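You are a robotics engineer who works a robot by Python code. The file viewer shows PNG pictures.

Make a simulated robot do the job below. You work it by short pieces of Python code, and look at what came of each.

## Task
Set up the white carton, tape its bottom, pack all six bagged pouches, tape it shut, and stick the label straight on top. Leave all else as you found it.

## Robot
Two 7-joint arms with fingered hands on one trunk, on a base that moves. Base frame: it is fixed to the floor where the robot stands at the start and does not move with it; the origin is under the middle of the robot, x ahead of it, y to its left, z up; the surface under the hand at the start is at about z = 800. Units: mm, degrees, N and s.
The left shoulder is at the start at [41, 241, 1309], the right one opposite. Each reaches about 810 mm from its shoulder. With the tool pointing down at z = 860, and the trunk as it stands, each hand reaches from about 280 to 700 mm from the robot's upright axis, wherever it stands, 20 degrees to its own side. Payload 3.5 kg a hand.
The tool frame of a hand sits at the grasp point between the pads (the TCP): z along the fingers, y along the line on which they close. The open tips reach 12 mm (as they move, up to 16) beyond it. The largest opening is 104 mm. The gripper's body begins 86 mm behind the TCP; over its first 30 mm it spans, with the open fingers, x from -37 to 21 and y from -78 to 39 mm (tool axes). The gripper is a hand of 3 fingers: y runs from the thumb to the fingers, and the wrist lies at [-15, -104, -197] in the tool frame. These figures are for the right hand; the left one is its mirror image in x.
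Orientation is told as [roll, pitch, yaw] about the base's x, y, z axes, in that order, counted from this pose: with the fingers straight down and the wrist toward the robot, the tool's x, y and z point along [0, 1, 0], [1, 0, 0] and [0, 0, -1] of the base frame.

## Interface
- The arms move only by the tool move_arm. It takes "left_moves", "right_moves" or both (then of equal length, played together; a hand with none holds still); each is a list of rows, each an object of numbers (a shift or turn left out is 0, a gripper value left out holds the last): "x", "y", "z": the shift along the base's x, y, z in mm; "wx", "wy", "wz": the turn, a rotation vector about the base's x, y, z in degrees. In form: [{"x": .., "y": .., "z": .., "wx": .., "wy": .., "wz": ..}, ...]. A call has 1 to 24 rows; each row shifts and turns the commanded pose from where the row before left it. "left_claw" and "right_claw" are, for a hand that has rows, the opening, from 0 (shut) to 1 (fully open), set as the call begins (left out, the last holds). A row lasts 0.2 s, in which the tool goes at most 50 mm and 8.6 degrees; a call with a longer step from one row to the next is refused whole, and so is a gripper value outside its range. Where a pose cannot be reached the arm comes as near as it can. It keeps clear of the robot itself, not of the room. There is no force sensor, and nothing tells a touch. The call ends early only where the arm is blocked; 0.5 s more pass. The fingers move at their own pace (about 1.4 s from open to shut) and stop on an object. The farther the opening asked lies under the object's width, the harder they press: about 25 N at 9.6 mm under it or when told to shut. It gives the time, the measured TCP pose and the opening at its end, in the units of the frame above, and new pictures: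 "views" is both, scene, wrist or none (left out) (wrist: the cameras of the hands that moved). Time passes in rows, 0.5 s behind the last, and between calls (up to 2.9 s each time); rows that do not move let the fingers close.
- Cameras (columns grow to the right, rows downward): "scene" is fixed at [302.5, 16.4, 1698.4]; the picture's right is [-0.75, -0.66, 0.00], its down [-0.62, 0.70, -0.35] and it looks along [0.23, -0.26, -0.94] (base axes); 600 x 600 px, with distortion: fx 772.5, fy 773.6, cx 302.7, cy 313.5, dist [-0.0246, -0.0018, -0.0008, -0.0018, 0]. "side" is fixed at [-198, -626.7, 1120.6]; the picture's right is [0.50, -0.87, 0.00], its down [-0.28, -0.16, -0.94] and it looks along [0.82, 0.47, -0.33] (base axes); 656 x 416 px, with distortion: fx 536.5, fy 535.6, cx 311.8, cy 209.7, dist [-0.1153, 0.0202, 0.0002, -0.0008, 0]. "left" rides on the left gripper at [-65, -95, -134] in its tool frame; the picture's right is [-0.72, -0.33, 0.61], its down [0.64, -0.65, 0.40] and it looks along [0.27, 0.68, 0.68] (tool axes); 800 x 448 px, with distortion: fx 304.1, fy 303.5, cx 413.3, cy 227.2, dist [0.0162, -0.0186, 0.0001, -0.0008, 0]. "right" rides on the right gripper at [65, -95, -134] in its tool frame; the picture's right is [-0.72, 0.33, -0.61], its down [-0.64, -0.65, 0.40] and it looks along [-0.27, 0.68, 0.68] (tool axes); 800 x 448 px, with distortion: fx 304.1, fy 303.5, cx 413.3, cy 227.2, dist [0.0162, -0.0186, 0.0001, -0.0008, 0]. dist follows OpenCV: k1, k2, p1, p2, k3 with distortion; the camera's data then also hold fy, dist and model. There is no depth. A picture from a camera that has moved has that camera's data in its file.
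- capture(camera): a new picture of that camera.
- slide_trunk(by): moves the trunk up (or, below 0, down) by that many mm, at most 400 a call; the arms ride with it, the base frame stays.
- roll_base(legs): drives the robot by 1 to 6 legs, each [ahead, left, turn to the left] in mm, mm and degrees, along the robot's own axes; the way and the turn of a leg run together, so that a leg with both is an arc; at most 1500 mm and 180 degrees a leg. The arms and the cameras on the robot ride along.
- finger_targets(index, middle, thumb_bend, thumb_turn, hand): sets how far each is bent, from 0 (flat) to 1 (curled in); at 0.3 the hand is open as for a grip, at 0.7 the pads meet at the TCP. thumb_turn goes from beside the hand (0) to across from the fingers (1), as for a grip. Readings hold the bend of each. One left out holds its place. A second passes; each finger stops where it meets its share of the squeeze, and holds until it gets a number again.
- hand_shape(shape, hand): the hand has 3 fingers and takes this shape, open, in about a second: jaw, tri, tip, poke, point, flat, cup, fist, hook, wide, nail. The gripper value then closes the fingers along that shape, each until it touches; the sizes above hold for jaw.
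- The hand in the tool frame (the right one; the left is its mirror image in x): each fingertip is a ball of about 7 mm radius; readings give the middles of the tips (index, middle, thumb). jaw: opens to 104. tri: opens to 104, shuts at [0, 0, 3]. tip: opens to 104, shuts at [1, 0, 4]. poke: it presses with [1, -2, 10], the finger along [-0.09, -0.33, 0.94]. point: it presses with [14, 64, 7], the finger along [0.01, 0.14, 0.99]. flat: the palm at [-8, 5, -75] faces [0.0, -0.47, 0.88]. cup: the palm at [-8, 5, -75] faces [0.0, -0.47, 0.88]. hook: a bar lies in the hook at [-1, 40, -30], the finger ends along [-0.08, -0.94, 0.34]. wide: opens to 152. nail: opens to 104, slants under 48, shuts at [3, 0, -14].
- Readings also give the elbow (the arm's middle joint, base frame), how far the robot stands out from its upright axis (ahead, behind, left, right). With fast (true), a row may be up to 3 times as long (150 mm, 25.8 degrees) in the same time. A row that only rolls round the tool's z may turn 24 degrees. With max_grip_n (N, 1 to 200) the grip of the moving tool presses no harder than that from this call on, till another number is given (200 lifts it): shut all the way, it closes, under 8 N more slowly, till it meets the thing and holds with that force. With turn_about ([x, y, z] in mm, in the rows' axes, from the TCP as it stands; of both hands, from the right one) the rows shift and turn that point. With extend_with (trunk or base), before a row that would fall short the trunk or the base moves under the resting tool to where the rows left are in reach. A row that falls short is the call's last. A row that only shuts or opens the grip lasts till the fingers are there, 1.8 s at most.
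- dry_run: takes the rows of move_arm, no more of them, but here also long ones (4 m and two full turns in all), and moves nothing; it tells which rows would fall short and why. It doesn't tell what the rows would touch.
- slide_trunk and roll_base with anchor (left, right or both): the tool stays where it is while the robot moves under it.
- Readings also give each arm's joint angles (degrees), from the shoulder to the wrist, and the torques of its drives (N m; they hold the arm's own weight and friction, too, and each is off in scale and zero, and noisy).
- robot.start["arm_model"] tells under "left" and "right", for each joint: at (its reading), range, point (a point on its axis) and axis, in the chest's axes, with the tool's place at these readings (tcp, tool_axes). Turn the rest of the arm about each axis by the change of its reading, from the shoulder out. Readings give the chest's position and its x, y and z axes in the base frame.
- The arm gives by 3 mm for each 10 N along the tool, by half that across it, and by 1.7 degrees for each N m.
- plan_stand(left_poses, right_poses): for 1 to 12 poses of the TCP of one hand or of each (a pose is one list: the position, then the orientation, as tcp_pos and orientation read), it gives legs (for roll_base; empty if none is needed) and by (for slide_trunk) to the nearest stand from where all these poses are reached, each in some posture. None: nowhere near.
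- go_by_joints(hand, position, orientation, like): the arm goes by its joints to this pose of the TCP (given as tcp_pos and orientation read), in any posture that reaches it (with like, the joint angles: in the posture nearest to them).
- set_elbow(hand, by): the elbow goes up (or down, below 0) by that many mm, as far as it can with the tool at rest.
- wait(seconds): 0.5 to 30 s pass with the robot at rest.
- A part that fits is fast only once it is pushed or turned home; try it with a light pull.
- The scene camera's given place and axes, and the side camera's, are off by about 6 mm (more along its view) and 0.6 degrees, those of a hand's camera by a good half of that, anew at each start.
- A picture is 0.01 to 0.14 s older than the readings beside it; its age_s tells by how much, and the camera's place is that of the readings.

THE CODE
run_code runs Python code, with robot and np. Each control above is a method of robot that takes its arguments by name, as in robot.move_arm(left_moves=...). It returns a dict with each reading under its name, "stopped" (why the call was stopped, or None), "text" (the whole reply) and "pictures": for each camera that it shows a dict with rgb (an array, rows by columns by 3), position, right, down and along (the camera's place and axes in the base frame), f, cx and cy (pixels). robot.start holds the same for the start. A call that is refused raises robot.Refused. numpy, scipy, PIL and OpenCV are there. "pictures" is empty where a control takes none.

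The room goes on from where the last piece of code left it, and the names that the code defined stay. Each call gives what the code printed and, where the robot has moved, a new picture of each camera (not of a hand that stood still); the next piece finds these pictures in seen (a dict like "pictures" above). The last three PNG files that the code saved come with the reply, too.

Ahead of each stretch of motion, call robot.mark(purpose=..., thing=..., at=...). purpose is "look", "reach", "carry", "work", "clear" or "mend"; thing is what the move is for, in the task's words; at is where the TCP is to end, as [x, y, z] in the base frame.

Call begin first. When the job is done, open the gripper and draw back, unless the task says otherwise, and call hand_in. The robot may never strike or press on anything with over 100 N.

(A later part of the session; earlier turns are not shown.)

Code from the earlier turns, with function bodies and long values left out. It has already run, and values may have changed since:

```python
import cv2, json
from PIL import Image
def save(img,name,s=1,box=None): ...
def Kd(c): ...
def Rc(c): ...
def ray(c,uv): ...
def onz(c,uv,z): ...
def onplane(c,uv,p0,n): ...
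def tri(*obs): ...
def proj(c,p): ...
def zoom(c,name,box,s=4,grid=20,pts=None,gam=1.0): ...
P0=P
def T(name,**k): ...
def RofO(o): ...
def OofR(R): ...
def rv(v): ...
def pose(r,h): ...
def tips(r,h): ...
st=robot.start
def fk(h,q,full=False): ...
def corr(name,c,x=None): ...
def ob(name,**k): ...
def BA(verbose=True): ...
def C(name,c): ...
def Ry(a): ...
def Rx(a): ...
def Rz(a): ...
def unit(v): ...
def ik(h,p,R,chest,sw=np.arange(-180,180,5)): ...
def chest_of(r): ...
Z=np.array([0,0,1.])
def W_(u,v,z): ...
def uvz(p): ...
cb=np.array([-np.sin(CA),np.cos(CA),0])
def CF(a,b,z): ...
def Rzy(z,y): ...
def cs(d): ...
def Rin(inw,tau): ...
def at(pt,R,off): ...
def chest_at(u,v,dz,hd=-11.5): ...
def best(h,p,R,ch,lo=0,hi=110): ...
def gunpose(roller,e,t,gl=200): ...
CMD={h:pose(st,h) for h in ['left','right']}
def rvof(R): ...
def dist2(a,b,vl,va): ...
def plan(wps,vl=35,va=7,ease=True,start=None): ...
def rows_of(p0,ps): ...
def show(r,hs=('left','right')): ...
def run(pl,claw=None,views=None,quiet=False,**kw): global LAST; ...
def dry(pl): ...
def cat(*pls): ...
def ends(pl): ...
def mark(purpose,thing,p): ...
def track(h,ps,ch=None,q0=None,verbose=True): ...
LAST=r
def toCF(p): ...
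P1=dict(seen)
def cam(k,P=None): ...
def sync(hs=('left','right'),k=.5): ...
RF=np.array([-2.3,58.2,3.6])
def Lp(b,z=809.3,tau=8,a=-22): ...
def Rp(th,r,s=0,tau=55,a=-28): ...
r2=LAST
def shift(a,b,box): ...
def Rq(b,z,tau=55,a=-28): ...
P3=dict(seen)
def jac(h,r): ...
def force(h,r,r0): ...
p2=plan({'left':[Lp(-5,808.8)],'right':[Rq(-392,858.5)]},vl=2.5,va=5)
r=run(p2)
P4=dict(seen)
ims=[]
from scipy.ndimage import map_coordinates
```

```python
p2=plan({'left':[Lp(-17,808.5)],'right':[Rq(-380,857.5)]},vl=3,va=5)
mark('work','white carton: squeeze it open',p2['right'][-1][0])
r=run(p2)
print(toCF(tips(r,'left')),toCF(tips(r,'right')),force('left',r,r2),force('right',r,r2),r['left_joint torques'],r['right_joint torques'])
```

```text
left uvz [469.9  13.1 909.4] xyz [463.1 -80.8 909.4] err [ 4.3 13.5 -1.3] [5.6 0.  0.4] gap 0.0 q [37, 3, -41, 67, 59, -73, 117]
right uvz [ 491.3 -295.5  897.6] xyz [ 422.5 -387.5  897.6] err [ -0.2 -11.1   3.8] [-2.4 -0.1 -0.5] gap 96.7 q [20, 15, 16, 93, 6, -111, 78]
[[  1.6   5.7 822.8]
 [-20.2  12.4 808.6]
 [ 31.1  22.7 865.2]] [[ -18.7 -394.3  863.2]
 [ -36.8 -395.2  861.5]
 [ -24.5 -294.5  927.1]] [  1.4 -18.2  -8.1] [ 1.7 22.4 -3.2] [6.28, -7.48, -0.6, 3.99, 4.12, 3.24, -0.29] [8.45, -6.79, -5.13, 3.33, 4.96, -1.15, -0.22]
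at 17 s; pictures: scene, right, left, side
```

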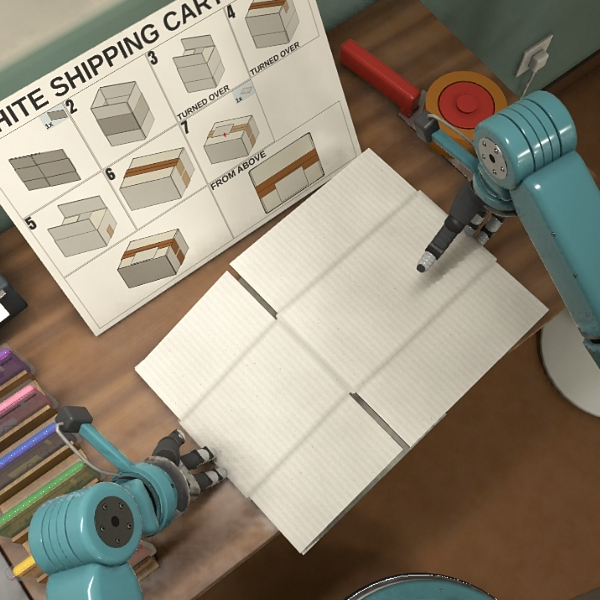

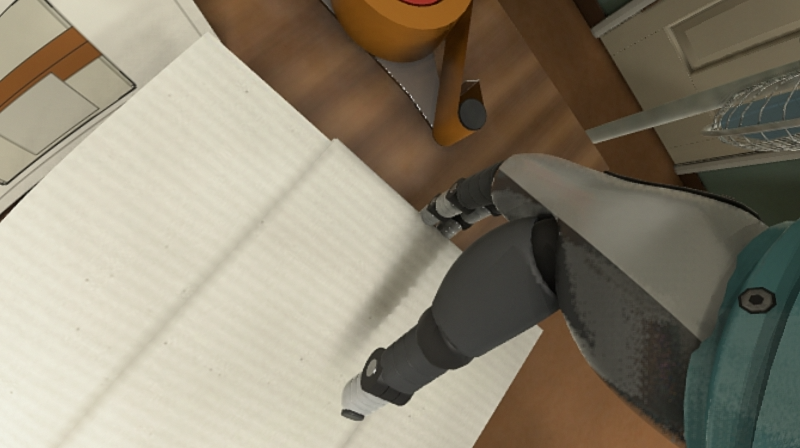

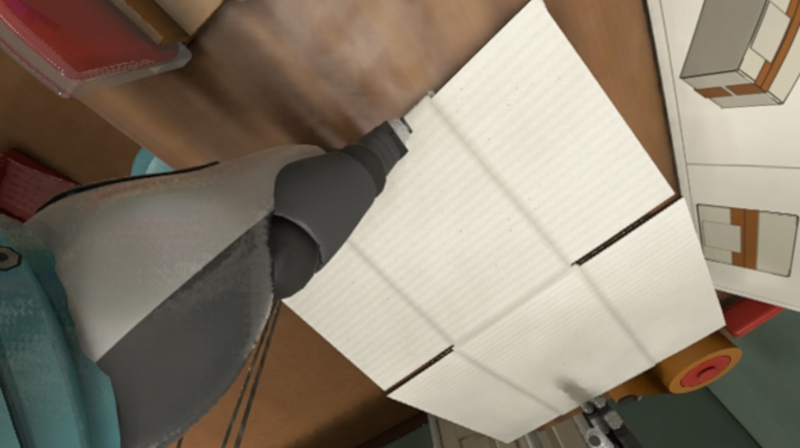

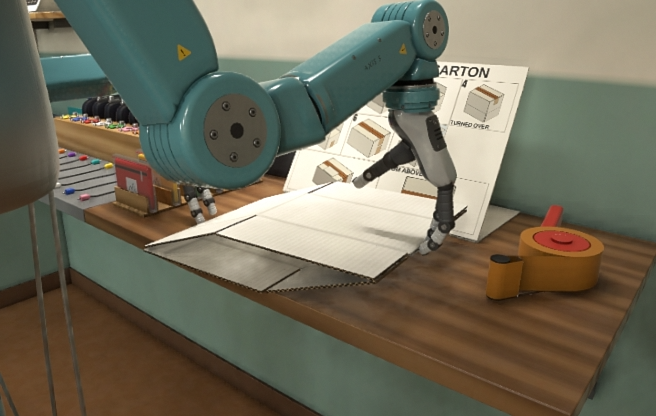

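```python
p2=plan({'left':[Lp(-17,809.3),Lp(-17,809.5),Lp(-26,809.8),Lp(-38,810),Lp(-50,810)],
         'right':[Rq(-386,885),Rp(45,166,23),Rp(60,158,33),Rp(75,148,46),Rp(88,143,58)]},vl=14,va=5)
mark('work','white carton: square it up',p2['right'][-1][0])
r=run(p2)
print(toCF(tips(r,'left')),toCF(tips(r,'right')),force('left',r,r2),force('right',r,r2))
```

```text
left uvz [473.9 -29.9 907.8] xyz [ 458.4 -123.8  907.8] err [ 2.2  3.4 -4.4] [ 4.2 -0.4 -0.2] gap 0.0 q [38, -2, -43, 63, 57, -70, 117]
right uvz [ 481.4 -213.1  979.4] xyz [ 429.3 -304.8  979.4] err [ 0.8 -3.2 -1.8] [-2.2 -0.1 -0.1] gap 96.3 q [30, 41, -21, 106, 46, -115, 122]
[[  2.3 -37.4 819.8]
 [-22.2 -43.  812. ]
 [ 30.8 -22.  862.6]] [[ -18.  -297.6  951.2]
 [ -35.6 -309.7  944.7]
 [ -24.2 -210.8 1009.8]] [-0.3 -1.9  2.4] [ 2.8 -0.8  3.1]
at 21 s; pictures: scene, right, left, side
```

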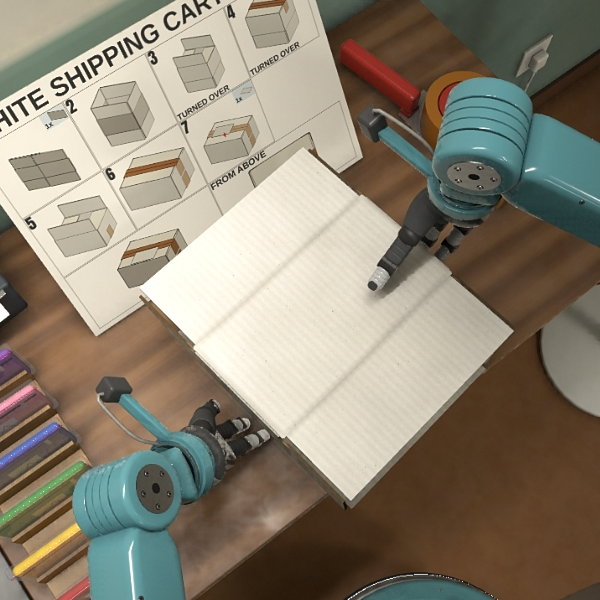

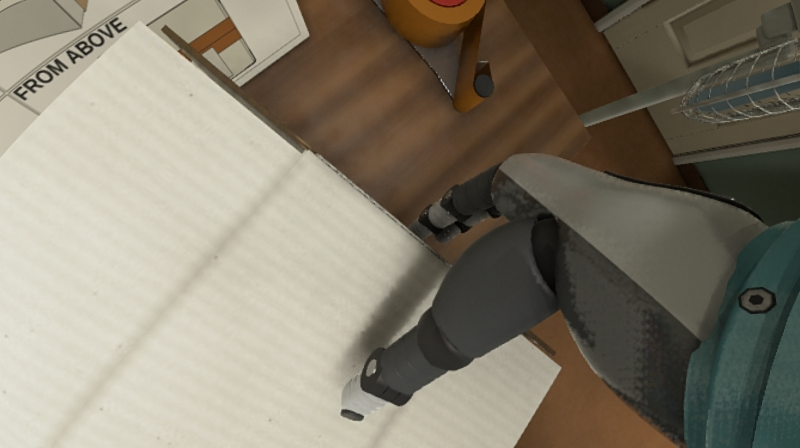

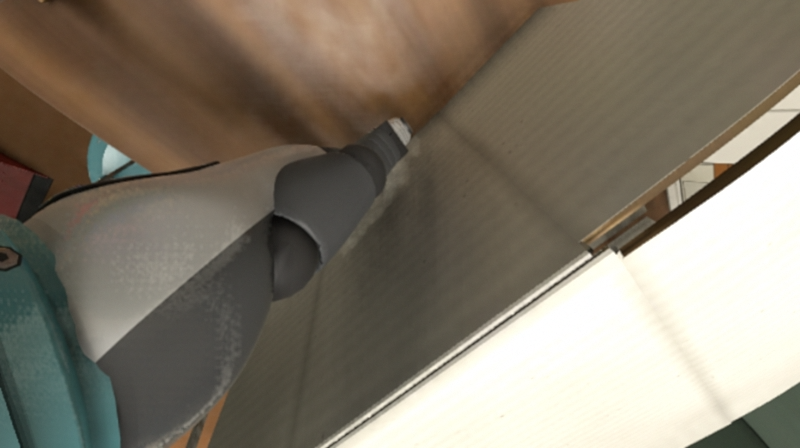

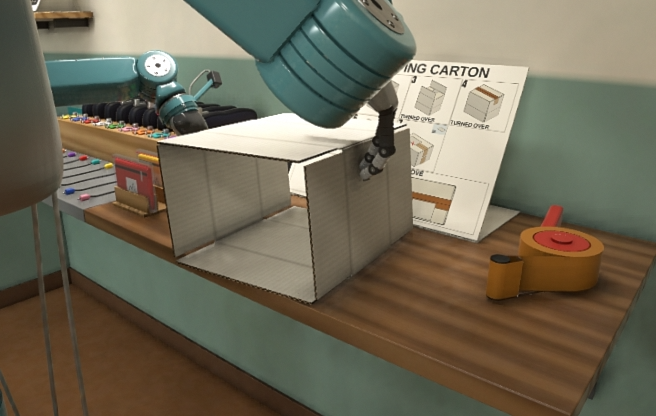

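```python
P5=dict(seen);r5=LAST
print(r['text'])
zoom(cam('side'),'a.png',(140,95,440,320),4.5,grid=20,pts=tips(r,'right'),gam=.85)
zoom(cam('scene'),'b.png',(120,130,530,520),3,grid=20,pts=np.vstack([tips(r,'right'),tips(r,'left')]))
```

```text
clock: 20.8
left_tcp_pos: [458.4, -123.8, 907.8]
left_orientation: [-0.3, 77.8, 85.1]
left_finger_gap: 0.0
left_shape: flat
left_bend: [0.0, 0.03, 0.7, 0.0]
left_fingertips: [[-11.6, 95.0, -22.8], [12.9, 101.4, -15.6], [-40.0, 56.5, -47.0]]
left_joint angles: [38.2, -1.7, -42.6, 63.2, 57.0, -69.6, 117.4]
left_joint torques: [10.84, -2.26, 2.95, 4.81, 0.93, 0.5, 0.02]
left_elbow: [229.9, 211.0, 1071.7]
right_tcp_pos: [429.3, -304.8, 979.4]
right_orientation: [0.3, 32.8, -94.3]
right_finger_gap: 96.3
right_shape: jaw
right_bend: [0.39, 0.3, 0.33, 0.97]
right_fingertips: [[6.6, 44.8, 4.7], [-11.1, 58.5, 3.5], [0.5, -59.9, 2.4]]
right_joint angles: [30.0, 40.9, -20.9, 106.4, 46.2, -115.1, 121.6]
right_joint torques: [10.38, 4.32, 4.22, 3.57, 0.29, 0.12, -0.01]
right_elbow: [171.6, -431.6, 1110.2]
left joints allow a turn about the tool's z of: [70.0, -30.0]
right joints allow a turn about the tool's z of: [60.0, -90.0]
trunk travel left (down, up): [-405.0, 349.0]
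robot x, y, heading: [1.5, -0.4, -0.2]
stands out: [550.0, 240.0, 304.0, 506.0]
chest position: [22.0, 0.8, 1309.8]
chest axes: [[0.9982, -0.0004, -0.06], [0.0003, 1.0, -0.0002], [0.06, 0.0002, 0.9982]]
at 21 s; pictures: a.png, b.png
```

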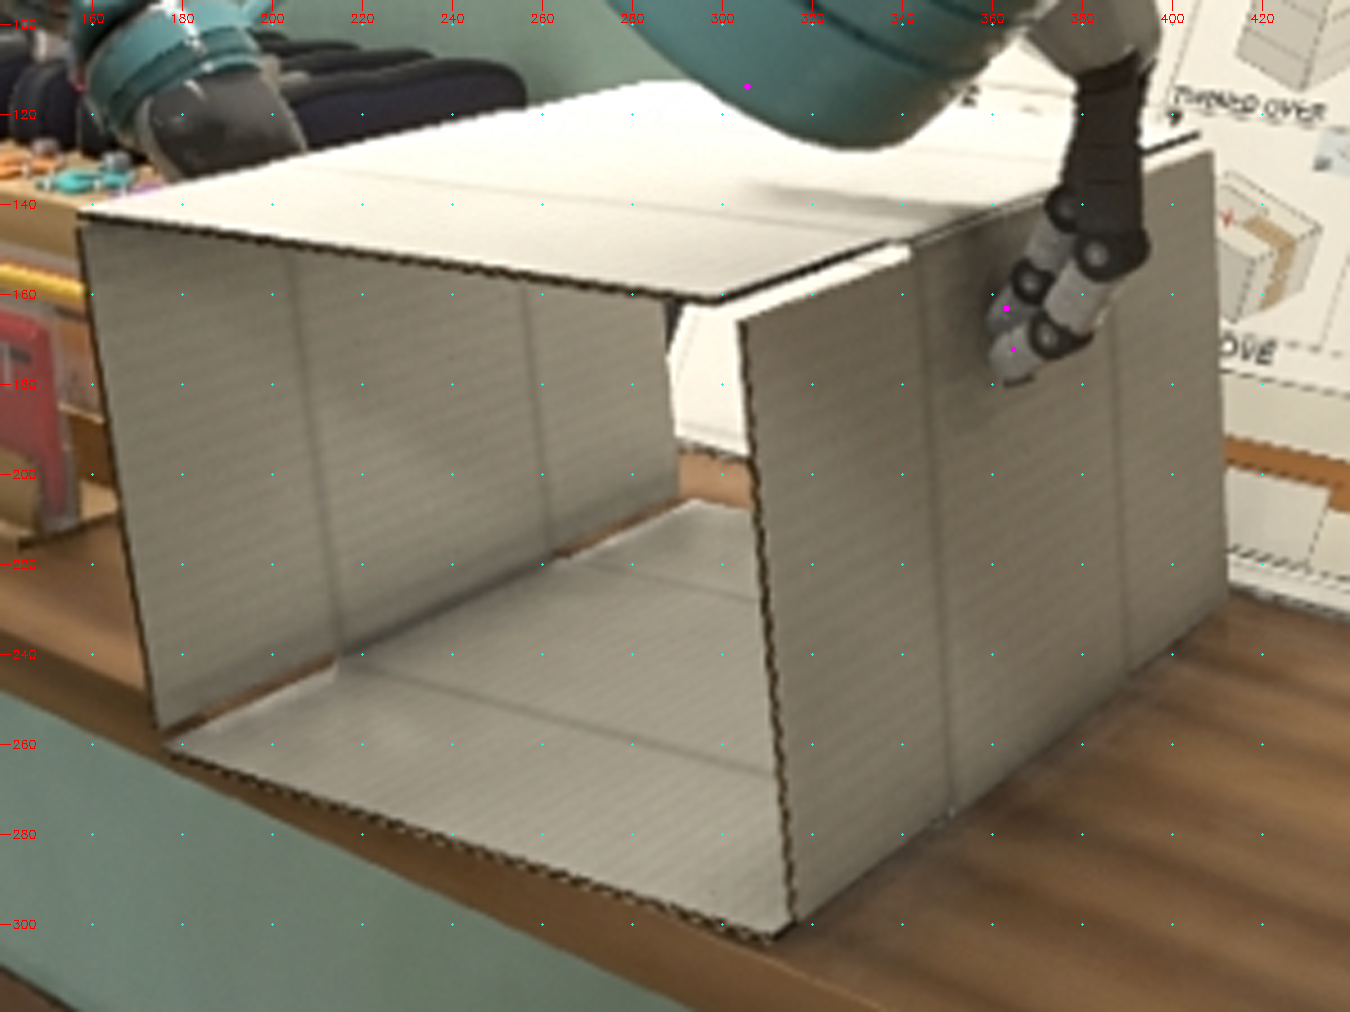

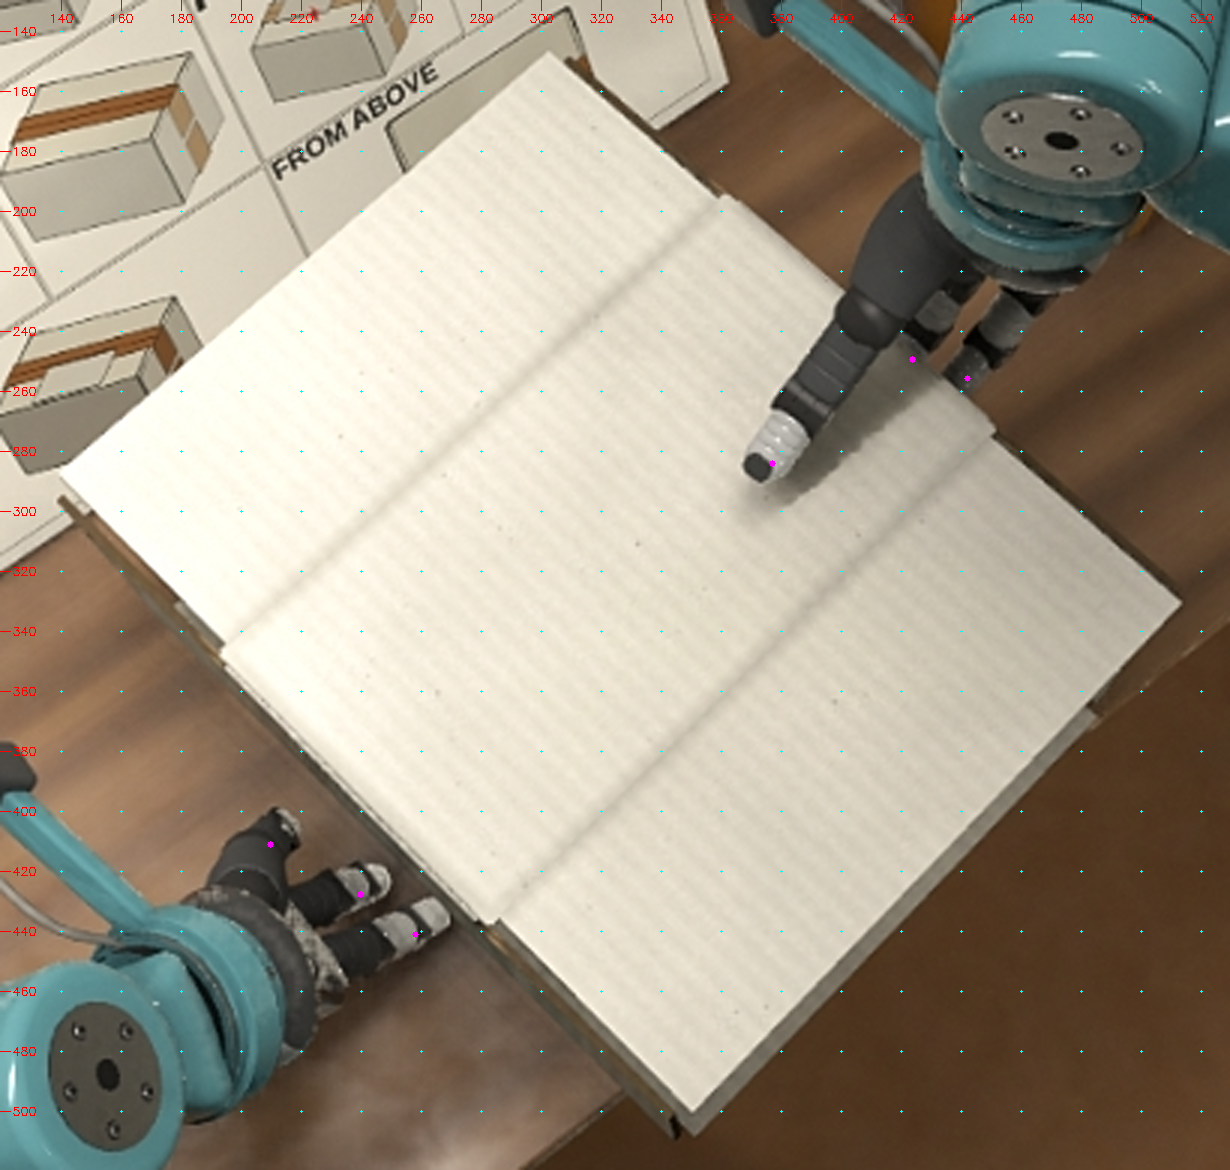

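```python
rc=robot.capture(camera='left');print(rc.keys());print(rc['text'][:1500])
print(seen['left']['position'],rc['pictures']['left']['position'])
def handpose(h,c):
    c0=P0[h];p0,R_=pose(st,h);Rrel=R_.T@Rc(c0);prel=np.array([-65 if h=='left' else 65,-95,-134.])
    R=Rc(c)@Rrel.T;return c['position']-R@prel,R
for h in ['left','right']:
    p,R=handpose(h,seen[h]);print(h,p-CMD[h][0],rvof(R@CMD[h][1].T))
def TT(**k):
    p,e=tri(*[(cam(a),b) for a,b in k.items()]);print(p,'cf',toCF(p),'uvz',uvz(p),e);return p
TT(scene=(513.3,330.5),side=(299.5,160.5))
TT(scene=(350.5,500),side=(158,141.5))
TT(scene=(302,146.5),side=(406,124),right=(141,21))
TT(scene=(451,273),side=(342,148))
TT(scene=(351,508),side=(176,259.5))
TT(scene=(486,369),side=(311,303))
for uv in [(350.5,277),(390.5,245),(412,227)]: print(toCF(onz(cam('side'),uv,801)))
for uv in [(215,241),(262.5,217.5),(295,206)]: print(toCF(onz(cam('side'),uv,804)))
for uv in [(140,288),(193.5,346),(283,437.5),(363.5,194)]: print(toCF(onz(cam('scene'),uv,973)))
```

```text
dict_keys(['stopped', 'text', 'taken', 'pictures'])
taken
[ 533.3  -18.3 1025.3] [ 531.8  -13.5 1024. ]
left [ 3.3 -1.5 -3.3] [ 1.7 -0.3 -0.2]
right [ 1.5 -2.7 -1.8] [-0.6  0.  -0.2]
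[ 306.4 -318.3  979. ] cf [-146.1 -285.4  979. ] uvz [ 363.7 -250.9  979. ] [0.9 0.9]
[321.1 -84.5 976.3] cf [-149.4  -51.1  976.3] uvz [331.5 -18.8 976.3] [1. 1.]
[ 603.8 -336.1  976.8] cf [ 151.7 -280.2  976.8] uvz [ 658.7 -208.9  976.8] [0.8 0.3 1.1]
[ 392.  -327.8  977.3] cf [ -60.1 -288.2  977.3] uvz [ 449.5 -243.   977.3] [1.8 1.8]
[ 318.9 -101.   805.2] cf [-150.4  -67.7  805.2] uvz [332.6 -35.4 805.2] [0.2 0.2]
[ 302.7 -335.   805.5] cf [-148.6 -302.3  805.5] uvz [ 363.4 -268.   805.5] [0. 0.]
[ -52.7 -301.8  801. ]
[  78.2 -297.3  801. ]
[ 169.2 -292.9  801. ]
[-64.5 -63.4 804. ]
[ 62.  -56.8 804. ]
[145.  -67.5 804. ]
[147.9 -46.5 973. ]
[ 63.6 -44.9 973. ]
[-64.2 -46.  973. ]
[  66.5 -288.8  973. ]
at 21 s; pictures: none, as the robot has not moved
```

```python
SPH=[((6,59,3),8),((-11,59,4),8),((0,-60,2),10),((8,62,-18),9),((-11,62,-18),9),((9,64,-42),11),((-11,64,-42),11),((9,46,-68),11),((-11,46,-68),11),
     ((-3,22,-88),20),((-5,-5,-105),26),((-10,-35,-122),32),((0,-56,-28),12),((2,-50,-60),13),((4,-42,-88),17),((-15,-62,-142),44),((-15,-104,-197),58),((65,-95,-134),25),((35,-85,-145),14)]
def spheres(h,p,R):
    c=np.array([s[0] for s in SPH],float)
    if h=='left': c[:,0]*=-1
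    return p+c@R.T,np.array([s[1] for s in SPH],float)
def dbox(c,lo,hi):
    d=np.maximum(np.maximum(np.array(lo)-c,c-np.array(hi)),0);ins=np.minimum(np.max(np.maximum(np.array(lo)-c,c-np.array(hi)),-1),0)
    return np.linalg.norm(d,axis=-1)+ins
OBST={'table':((360,-570,760),(870,900,801)),'rack':((408,163,800),(705,305,893)),'gun':((515,-525,800),(850,-395,858)),'printer':((745,150,800),(870,300,890))}
def dboard(q):
    p0=np.array([681,0,801.]);e=unit([152,0,264]);n=np.array([-e[2],0,e[0]])
    l=np.stack([(q-p0)@e,q[...,1],(q-p0)@n],-1);return dbox(l,(0,-334,-5),(305,90,0))
def clear(h,ps,extra={},skip=(),idx=None):
    best={}
    for i,(p,R) in enumerate(ps):
        c,rad=spheres(h,p,R);q=uvz(c)
        ds={k:dbox(q,*b)-rad for k,b in {**OBST,**extra}.items() if k not in skip};ds['board']=dboard(q)-rad
        for k,d in ds.items():
            if idx is not None: d=np.where(np.isin(np.arange(len(d)),idx),d,1e4)
            if k not in best or d.min()<best[k][0]: best[k]=(round(float(d.min())),i,int(d.argmin()))
    print(h,'clear',{k:v for k,v in best.items() if v[0]<60})
# tube frame: columns = axis(a), across(b), up
Rt0=Rz(np.radians(-3.6));c0=CF(0,-174,888)
def grip(c,Rb,pre,off=15,tau=-2):
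    out={}
    for h,sg in (('left',1),('right',-1)):
        R=Rb@Rin(np.array([0,-sg,0.]),tau);out[h]=(c+Rb@np.array([off,sg*(121.5+11-pre),0]),R)
    return out
c1=W_(475,-170,801+148)
def tipseq():
    o=[]
    for ph in [0,15,30,45,60,75,90]:
        f=ph/90;c,s=cs(ph);Rb=Rz(np.radians(-3.6-7.9*f))@Ry(-np.radians(ph))
        cc=c0*(1-f)+c1*f;cc[2]=801+148*s+87*c+(14 if ph<90 else 10);o.append(grip(cc,Rb,6.5))
    o.append(grip(c1,Rb,6.5));return o
sq=tipseq()
for h in ['left','right']:
    ps=[g[h] for g in [grip(c0,Rt0,-10)]+sq];clear(h,ps);track(h,ps)
```

```text
left clear {'table': (11, 0, 5), 'rack': (1, 0, 11)}
left [(25, 22, 27), (25, 22, 4), (25, 25, 17), (25, 27, 9), (25, 28, 10), (25, 28, 18), (20, 25, 32), (5, 16, 40), (5, 16, 3)] [ 22.  -7. -26.  59. 106. -42. -18.]
right clear {'table': (11, 0, 5), 'gun': (17, 0, 10)}
right [None, None, (35, 21, 62), (35, 27, 14), (30, 29, 10), (25, 31, 14), (20, 30, 17), (15, 26, 22), (15, 26, 3)] [  9.  22.  39.  58. 104. -89. -13.]
at 21 s; pictures: none, as the robot has not moved
```

```python
def grip(c,Rb,pre,off=15,tau=-2,up=10):
    out={}
    for h,sg in (('left',1),('right',-1)):
        R=Rb@Rin(np.array([0,-sg,0.]),tau);out[h]=(c+Rb@np.array([off,sg*(121.5+11-pre),up]),R)
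    return out
c0=CF(0,-174-30,888)
sq=tipseq()
for h in ['left','right']:
    ps=[g[h] for g in [grip(c0,Rt0,-6)]+sq];clear(h,ps)
    for (u,v,dz,hd) in [(0,0,-100,0),(20,-150,0,-11.5),(50,-150,0,-11.5),(20,-150,-60,-11.5)]:
        ch=chest_at(u,v,dz,hd);print(u,v,dz,end=' ');track(h,[pose(LAST,h)]+ps,ch)
print(tri((corr('right',P1['right']),(700,118)),(corr('right',P5['right']),(690,108))))
zoom(corr('left',P1['left']),'a.png',(400,280,700,448),4)
zoom(corr('right',P5['right']),'b.png',(540,0,800,230),4)
```

```text
left clear {'table': (21, 0, 5), 'rack': (11, 8, 16)}
0 0 -100 left [(30, 24, 15), (25, 24, 16), (25, 23, 2), (25, 25, 12), (25, 27, 8), (25, 28, 9), (25, 29, 13), (25, 30, 22), (15, 24, 41), (15, 24, 3)] [ 21.   1. -34.  85.  86. -34.  18.]
20 -150 0 left [(40, 39, 29), (35, 41, 20), (35, 41, 3), (35, 47, 13), (35, 48, 8), (35, 44, 13), (30, 44, 20), (25, 41, 26), (15, 33, 30), (15, 33, 2)] [  5.  10.  -0.  81. 105. -57.  -9.]
50 -150 0 left [(40, 39, 31), (35, 40, 20), (35, 41, 3), (35, 47, 12), (35, 42, 8), (35, 38, 13), (30, 38, 20), (25, 41, 26), (15, 33, 29), (15, 32, 2)] [ -1.  10.   1.  87. 105. -57.  -8.]
20 -150 -60 left [(40, 33, 33), (35, 37, 18), (35, 37, 3), (35, 42, 11), (35, 39, 8), (35, 35, 12), (35, 34, 17), (30, 38, 25), (20, 38, 31), (20, 37, 2)] [  3.  15.  -2.  95. 102. -51.   5.]
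right clear {'table': (21, 0, 5), 'gun': (6, 0, 9)}
0 0 -100 right [(65, 2, 26), (55, 14, 72), (55, 15, 9), (60, 27, 20), (60, 36, 14), (55, 41, 14), (50, 45, 13), (45, 44, 17), (35, 42, 19), (35, 41, 1)] [ -6.  31.  32.  85. 120. -73.   3.]
20 -150 0 right [(45, 1, 29), None, (25, 26, 65), (25, 29, 31), (25, 36, 15), (25, 44, 10), (20, 40, 16), (15, 35, 21), (10, 31, 26), (10, 31, 2)] [  6.   8.  10.  79. 101. -67.  -8.]
50 -150 0 right [(50, 1, 34), (30, 26, 69), (30, 26, 7), (30, 32, 22), (30, 39, 13), (30, 47, 11), (25, 43, 16), (20, 38, 22), (15, 33, 27), (15, 33, 2)] [ -0.  10.   8.  85. 104. -64.  -8.]
20 -150 -60 right [(60, 3, 40), (40, 26, 64), (40, 27, 5), (40, 34, 21), (40, 43, 13), (40, 48, 9), (35, 43, 15), (30, 43, 21), (20, 38, 27), (20, 38, 2)] [  3.  16.   4.  93. 103. -58.   4.]
(array([ -807.4, -2002.2,    -9.3]), array([8., 8.]))
at 21 s; pictures: a.png, b.png
```

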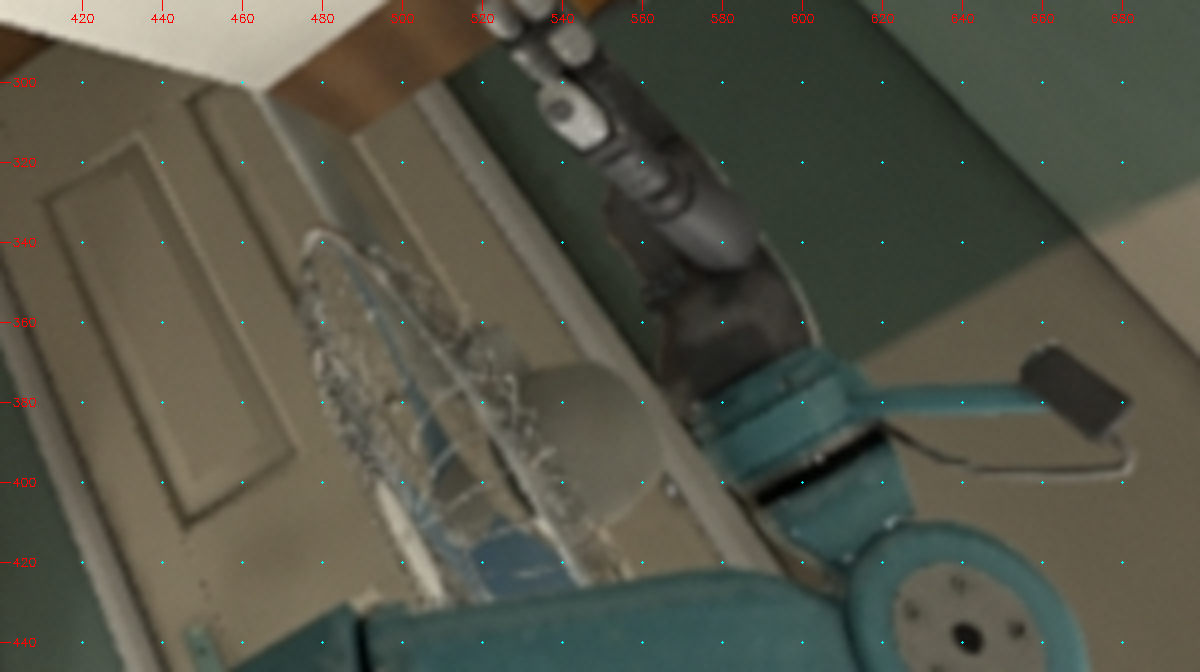

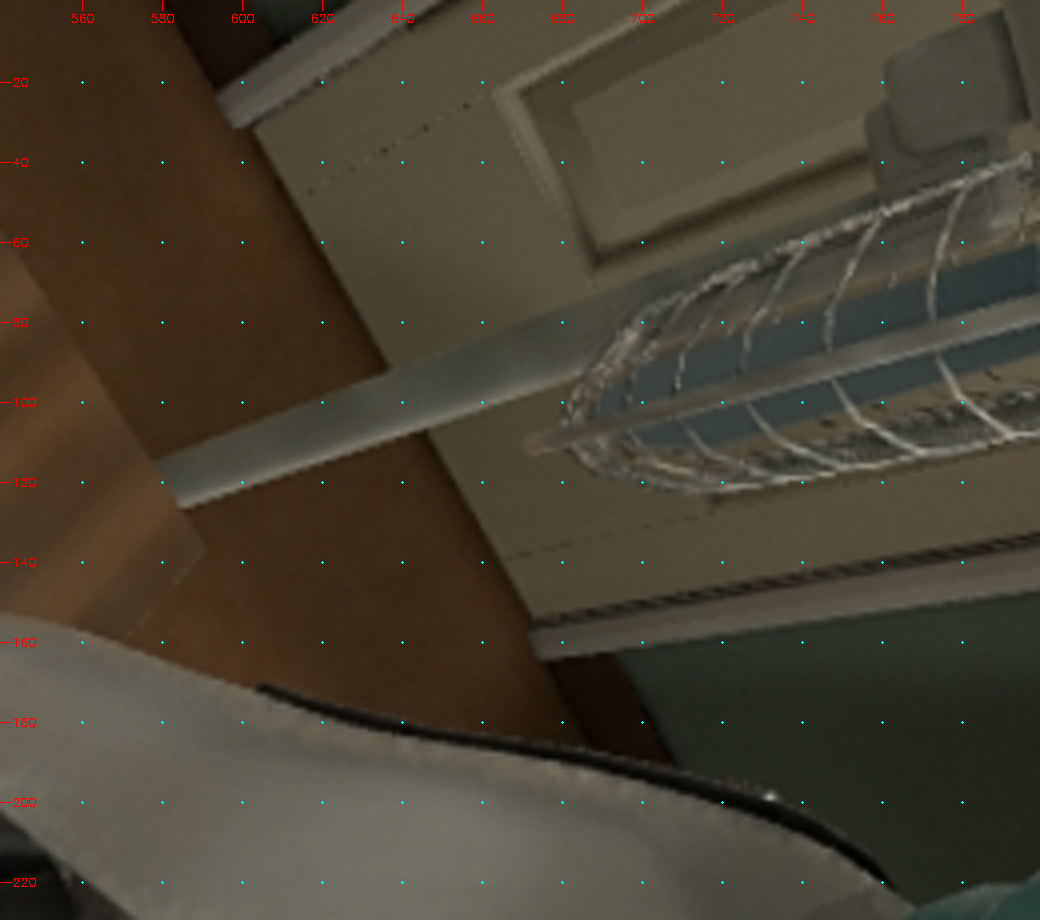

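```python
c0=CF(0,-174,888)
g0=grip(c0,Rt0,-8)
Lb=(CF(15,-16,918),Rin(-cb,6))
Rw=[at(CF(-15,-309,945),Rin(cb,35),RF),at(CF(0,-309,942),Rin(cb,15),RF),(g0['right'][0]+Z*100,g0['right'][1])]
pl=plan({'left':[(CF(-5,-55,916),Rin(-cb,8)),(CF(8,-30,918),Rin(-cb,7)),Lb],'right':Rw},vl=25,va=7)
clear('left',pl['left']+[g0['left']]);clear('right',pl['right']+[g0['right']]);dry(pl)
```

```text
left clear {'table': (21, 10, 5), 'rack': (11, 10, 11)}
right clear {'table': (21, 10, 5), 'gun': (26, 10, 10)}
every row is in reach
left fingertips at the last pose, as now bent (base frame): [[503.0, -29.0, 824.0], [479.0, -41.0, 821.0], [532.0, -13.0, 867.0]]
right fingertips at the last pose, as now bent (base frame): [[474.0, -352.0, 951.0], [457.0, -353.0, 938.0], [468.0, -360.0, 1057.0]]
at 21 s; pictures: scene, side
```

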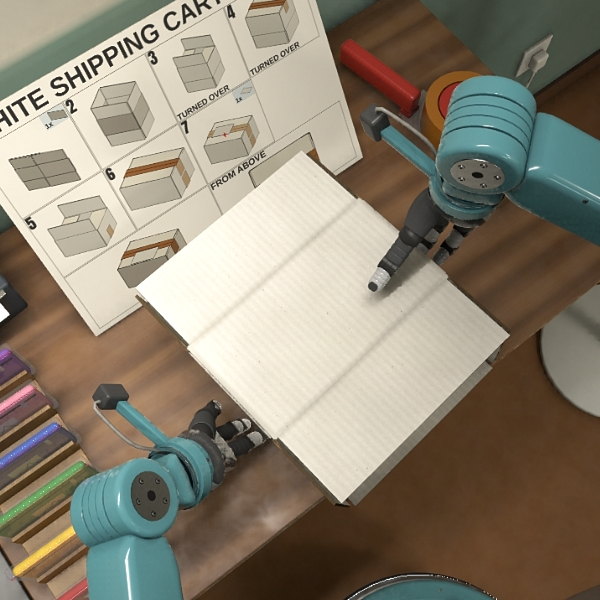

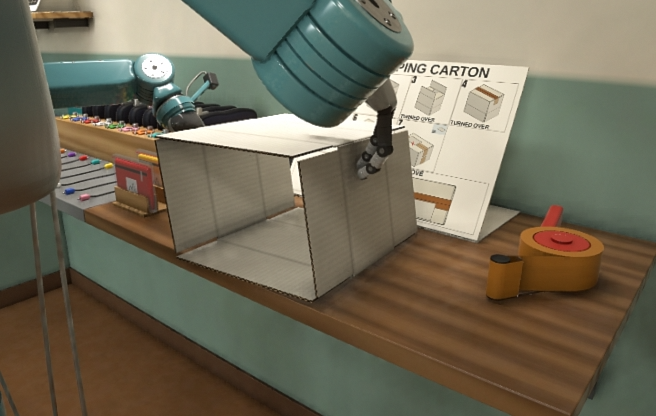

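```python
for i in range(3):
    r=robot.wait(seconds=0.5);LAST=r
    print(r['clock']);show(r);print(r['left_fingertips'],r['right_fingertips'],r['right_bend'],r['chest position'],r['left_joint torques'])
```

```text
21.9
left uvz [473.1 -34.5 911.7] xyz [ 456.7 -128.1  911.7] err [ 0.5 -0.9 -0.5] [ 0.1 -0.  -0. ] gap 0.0 q [37, -2, -41, 62, 60, -68, 114]
right uvz [ 480.1 -210.   980.6] xyz [ 428.6 -301.5  980.6] err [ 0.1  0.1 -0.6] [ 0.2 -0.2  0.1] gap 96.7 q [29, 41, -20, 106, 48, -114, 121]
[[-12.5, 95.8, -24.7], [10.8, 100.5, -14.2], [-40.0, 56.5, -47.0]] [[5.3, 49.5, 4.9], [-11.1, 58.5, 3.5], [0.5, -59.9, 2.4]] [0.37, 0.3, 0.33, 0.97] [21.7, 0.6, 1310.1] [10.78, -1.95, 2.86, 3.84, 0.89, 0.37, -0.2]
22.6
left uvz [473.2 -34.3 911.6] xyz [ 456.9 -128.   911.6] err [ 0.7 -0.8 -0.6] [-0.  -0.1  0.1] gap 0.0 q [37, -2, -41, 62, 60, -68, 114]
right uvz [ 480.2 -210.   980.5] xyz [ 428.7 -301.5  980.5] err [ 0.2  0.1 -0.7] [ 0.2 -0.2  0.1] gap 96.3 q [29, 41, -20, 106, 48, -114, 121]
[[-10.7, 96.4, -24.3], [11.4, 104.9, -17.5], [-40.0, 56.5, -47.0]] [[6.1, 52.3, 3.9], [-11.1, 58.5, 3.5], [0.5, -59.9, 2.4]] [0.35, 0.3, 0.33, 0.97] [21.8, 0.6, 1310.1] [9.77, -1.5, 3.17, 3.17, 0.73, 0.32, -0.11]
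23.3
left uvz [473.1 -34.3 911.4] xyz [ 456.8 -127.9  911.4] err [ 0.6 -0.7 -0.8] [-0.  -0.   0.2] gap 0.0 q [37, -2, -41, 62, 60, -68, 114]
right uvz [ 480.2 -210.   980.4] xyz [ 428.7 -301.5  980.4] err [ 0.2  0.1 -0.8] [ 0.2 -0.2  0.1] gap 100.8 q [29, 41, -20, 106, 48, -114, 121]
[[-10.7, 96.4, -24.3], [10.3, 106.6, -20.0], [-40.0, 56.5, -47.0]] [[5.5, 50.1, 4.8], [-11.1, 58.5, 3.5], [0.5, -59.9, 2.4]] [0.36, 0.3, 0.33, 0.97] [21.7, 0.6, 1310.1] [9.82, -2.23, 2.93, 3.34, 0.71, 0.32, -0.07]
at 23 s; pictures: scene, side
```

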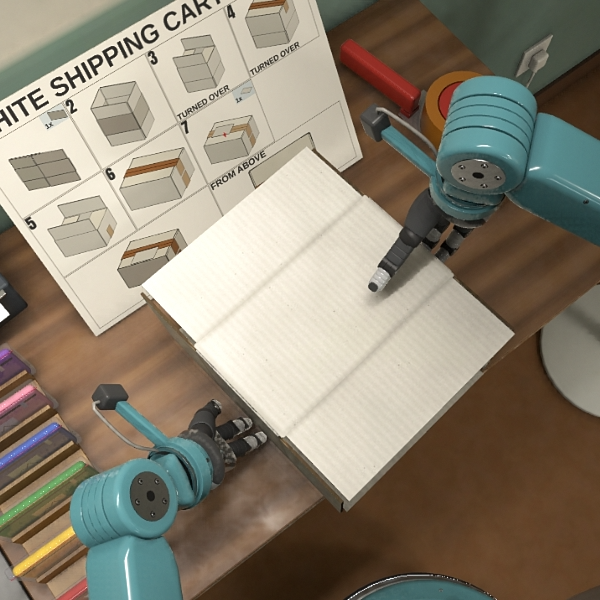

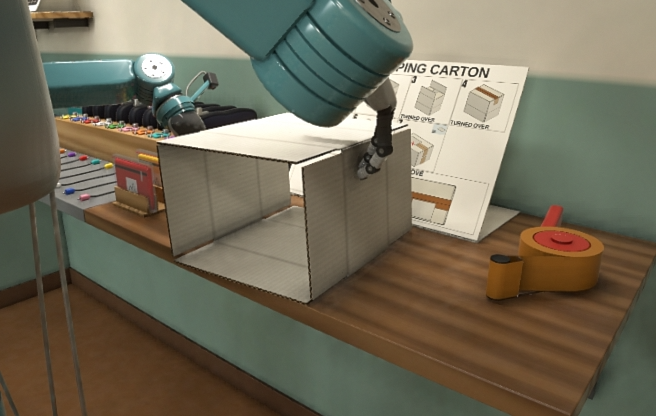

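```python
ims=[]
for i in range(6):
    c=robot.capture(camera='side')['pictures']['side'];ims.append(cv2.resize(c['rgb'][100:320,140:440],None,fx=2,fy=2,interpolation=cv2.INTER_CUBIC))
Image.fromarray(np.vstack([np.hstack(ims[:3]),np.hstack(ims[3:])])).save('a.png')
zoom(cam('side'),'b.png',(140,95,440,320),4.5,grid=20,gam=.85)
```

```text
at 23 s; pictures: a.png, b.png
```

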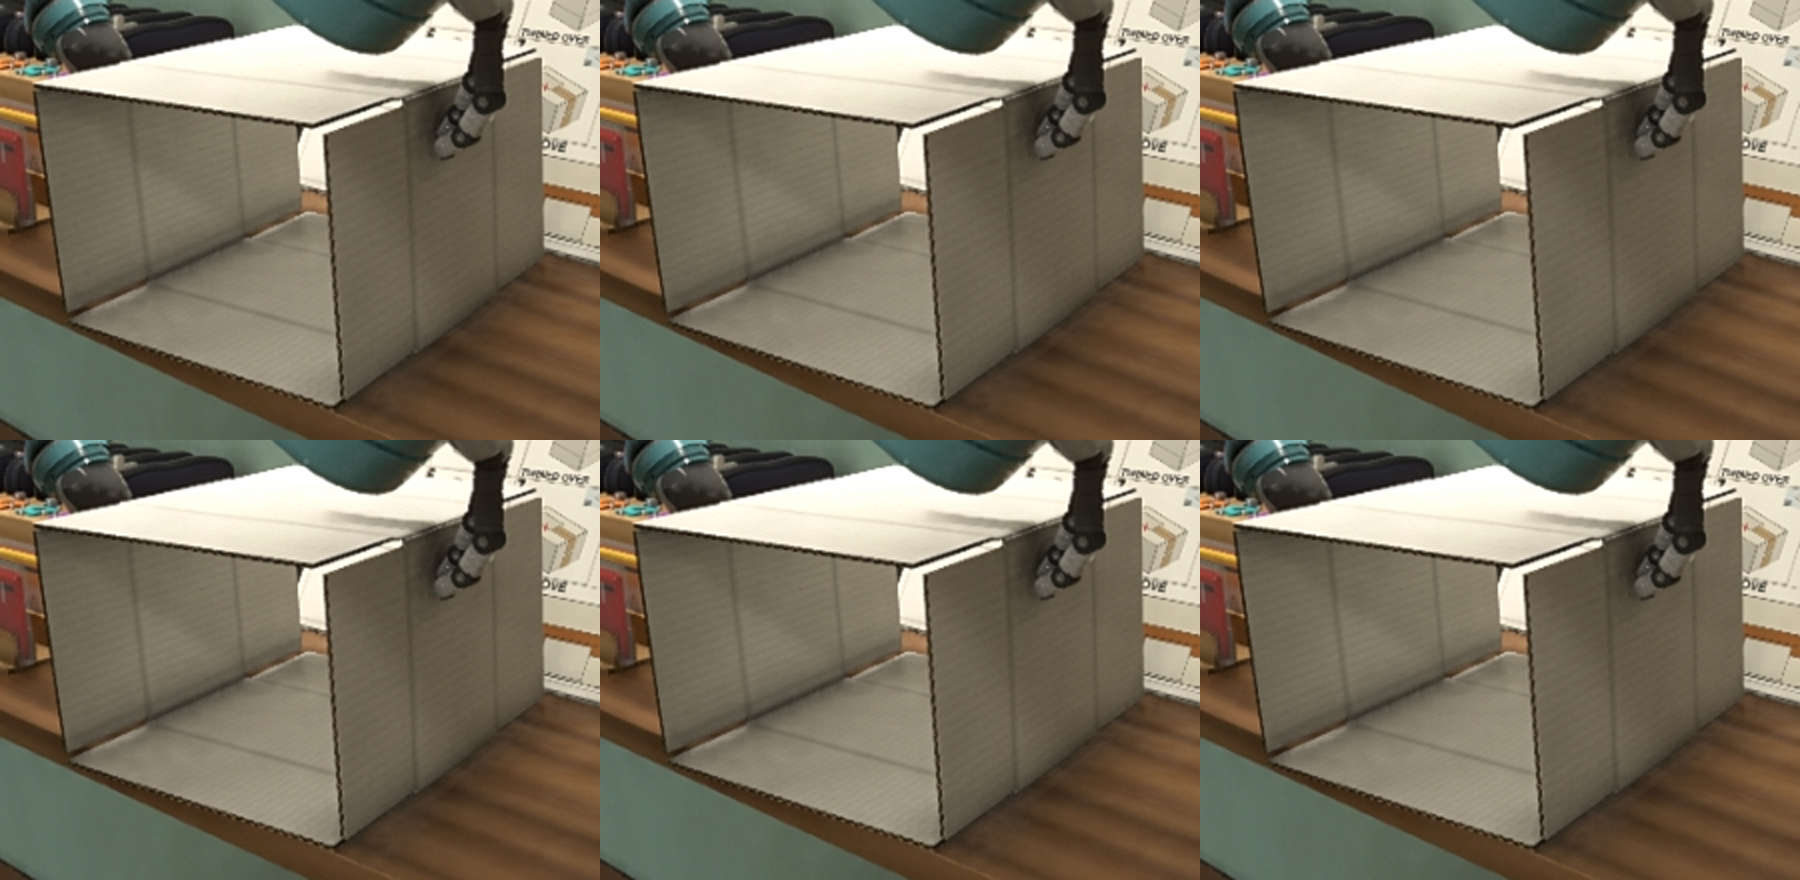

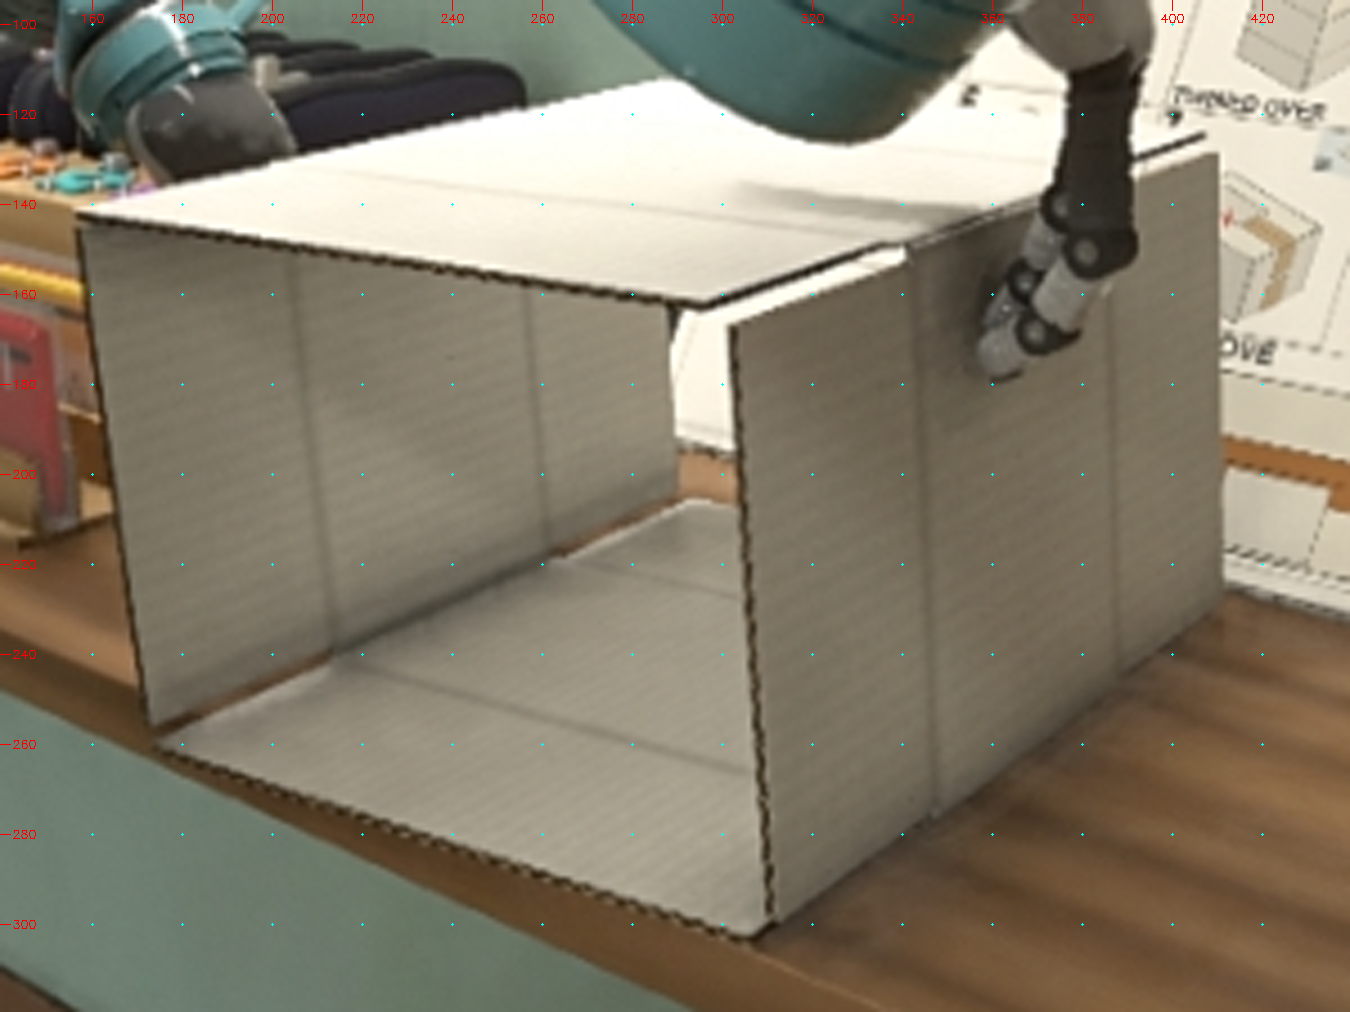

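```python
Rw=[at(CF(-15,-307,945),Rin(cb,35),RF),at(CF(0,-308,942),Rin(cb,15),RF),(g0['right'][0]+Z*100,g0['right'][1])]
pl=plan({'left':[(CF(-5,-60,917),Rin(-cb,8)),(CF(8,-32,918),Rin(-cb,7)),Lb],'right':Rw},vl=25,va=7)
mark('reach','white carton: grip both end walls',Rw[-1][0])
r=run(pl);print(toCF(tips(r,'right')))
```

```text
left uvz [491.1  36.6 918.3] xyz [488.5 -62.  918.3] err [0.8 0.1 0.3] [-0.  -0.1  0.1] gap 0.0 q [39, 4, -35, 59, 67, -72, 105]
right uvz [ 531.2 -257.7  997. ] xyz [ 469.2 -358.4  997. ] err [ 2.4  1.3 -1. ] [ 0.2 -0.2 -0.2] gap 101.3 q [37, 41, -6, 47, 90, -103, 76]
[[  25.1 -305.5  946. ]
 [   8.3 -307.2  938.6]
 [  19.5 -312.7 1056.9]]
at 26 s; pictures: scene, right, left, side
```

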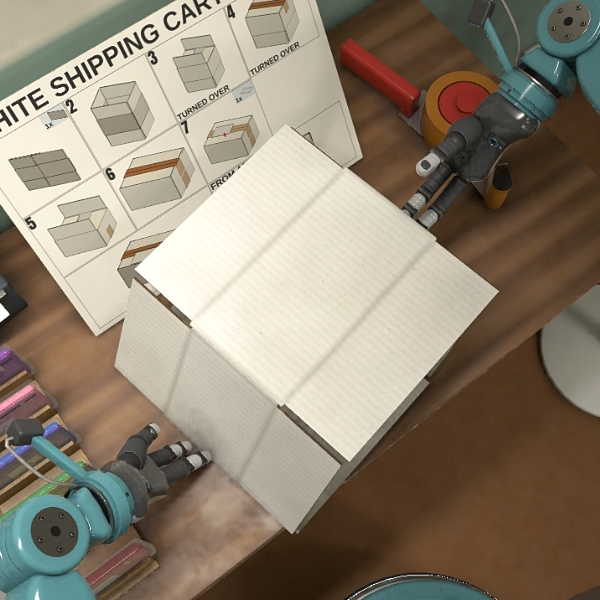

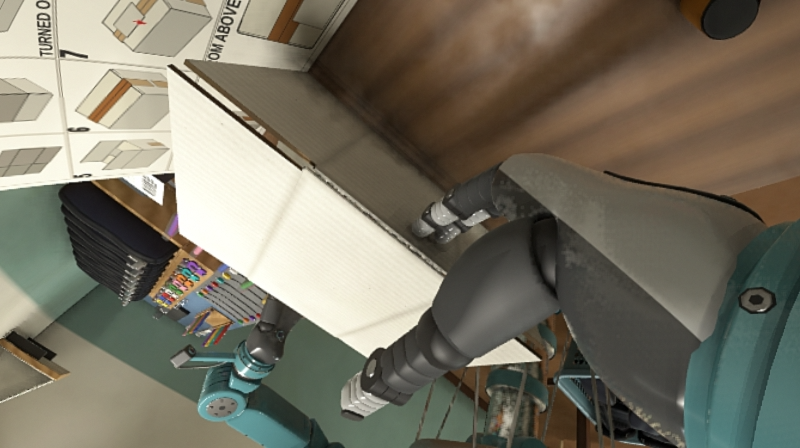

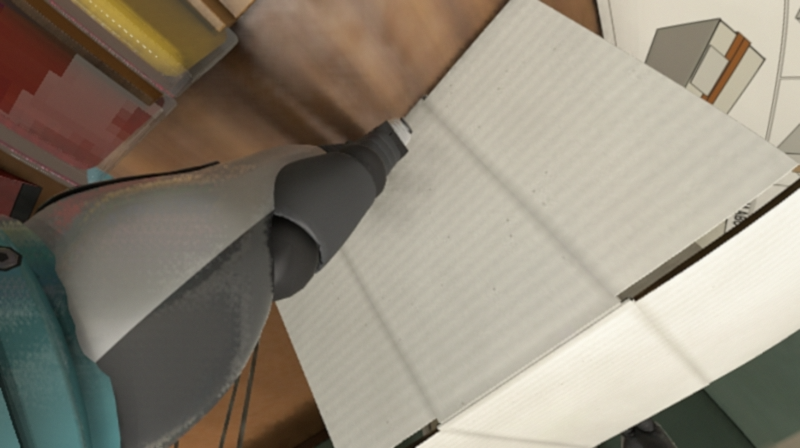

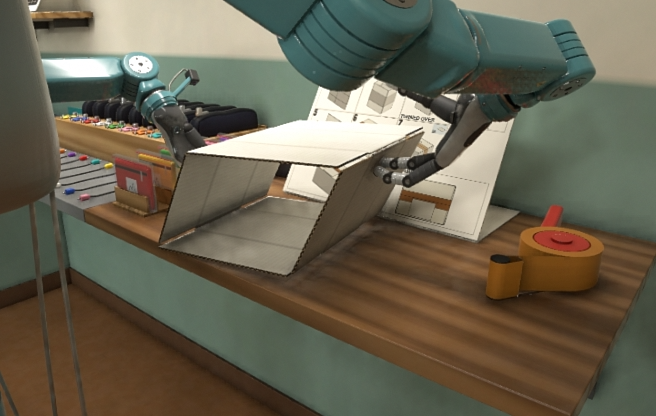

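```python
P6=dict(seen)
zoom(cam('side'),'a.png',(140,100,450,300),4.5,grid=20,gam=.85)
zoom(cam('scene'),'b.png',(90,110,520,550),2.8,grid=20,pts=np.vstack([tips(r,'right'),tips(r,'left')]))
print(toCF(tips(r,'left')))
```

```text
[[ 27.8  21.5 823.4]
 [  4.9  11.6 816.2]
 [ 55.8  36.9 867.1]]
at 26 s; pictures: a.png, b.png
```

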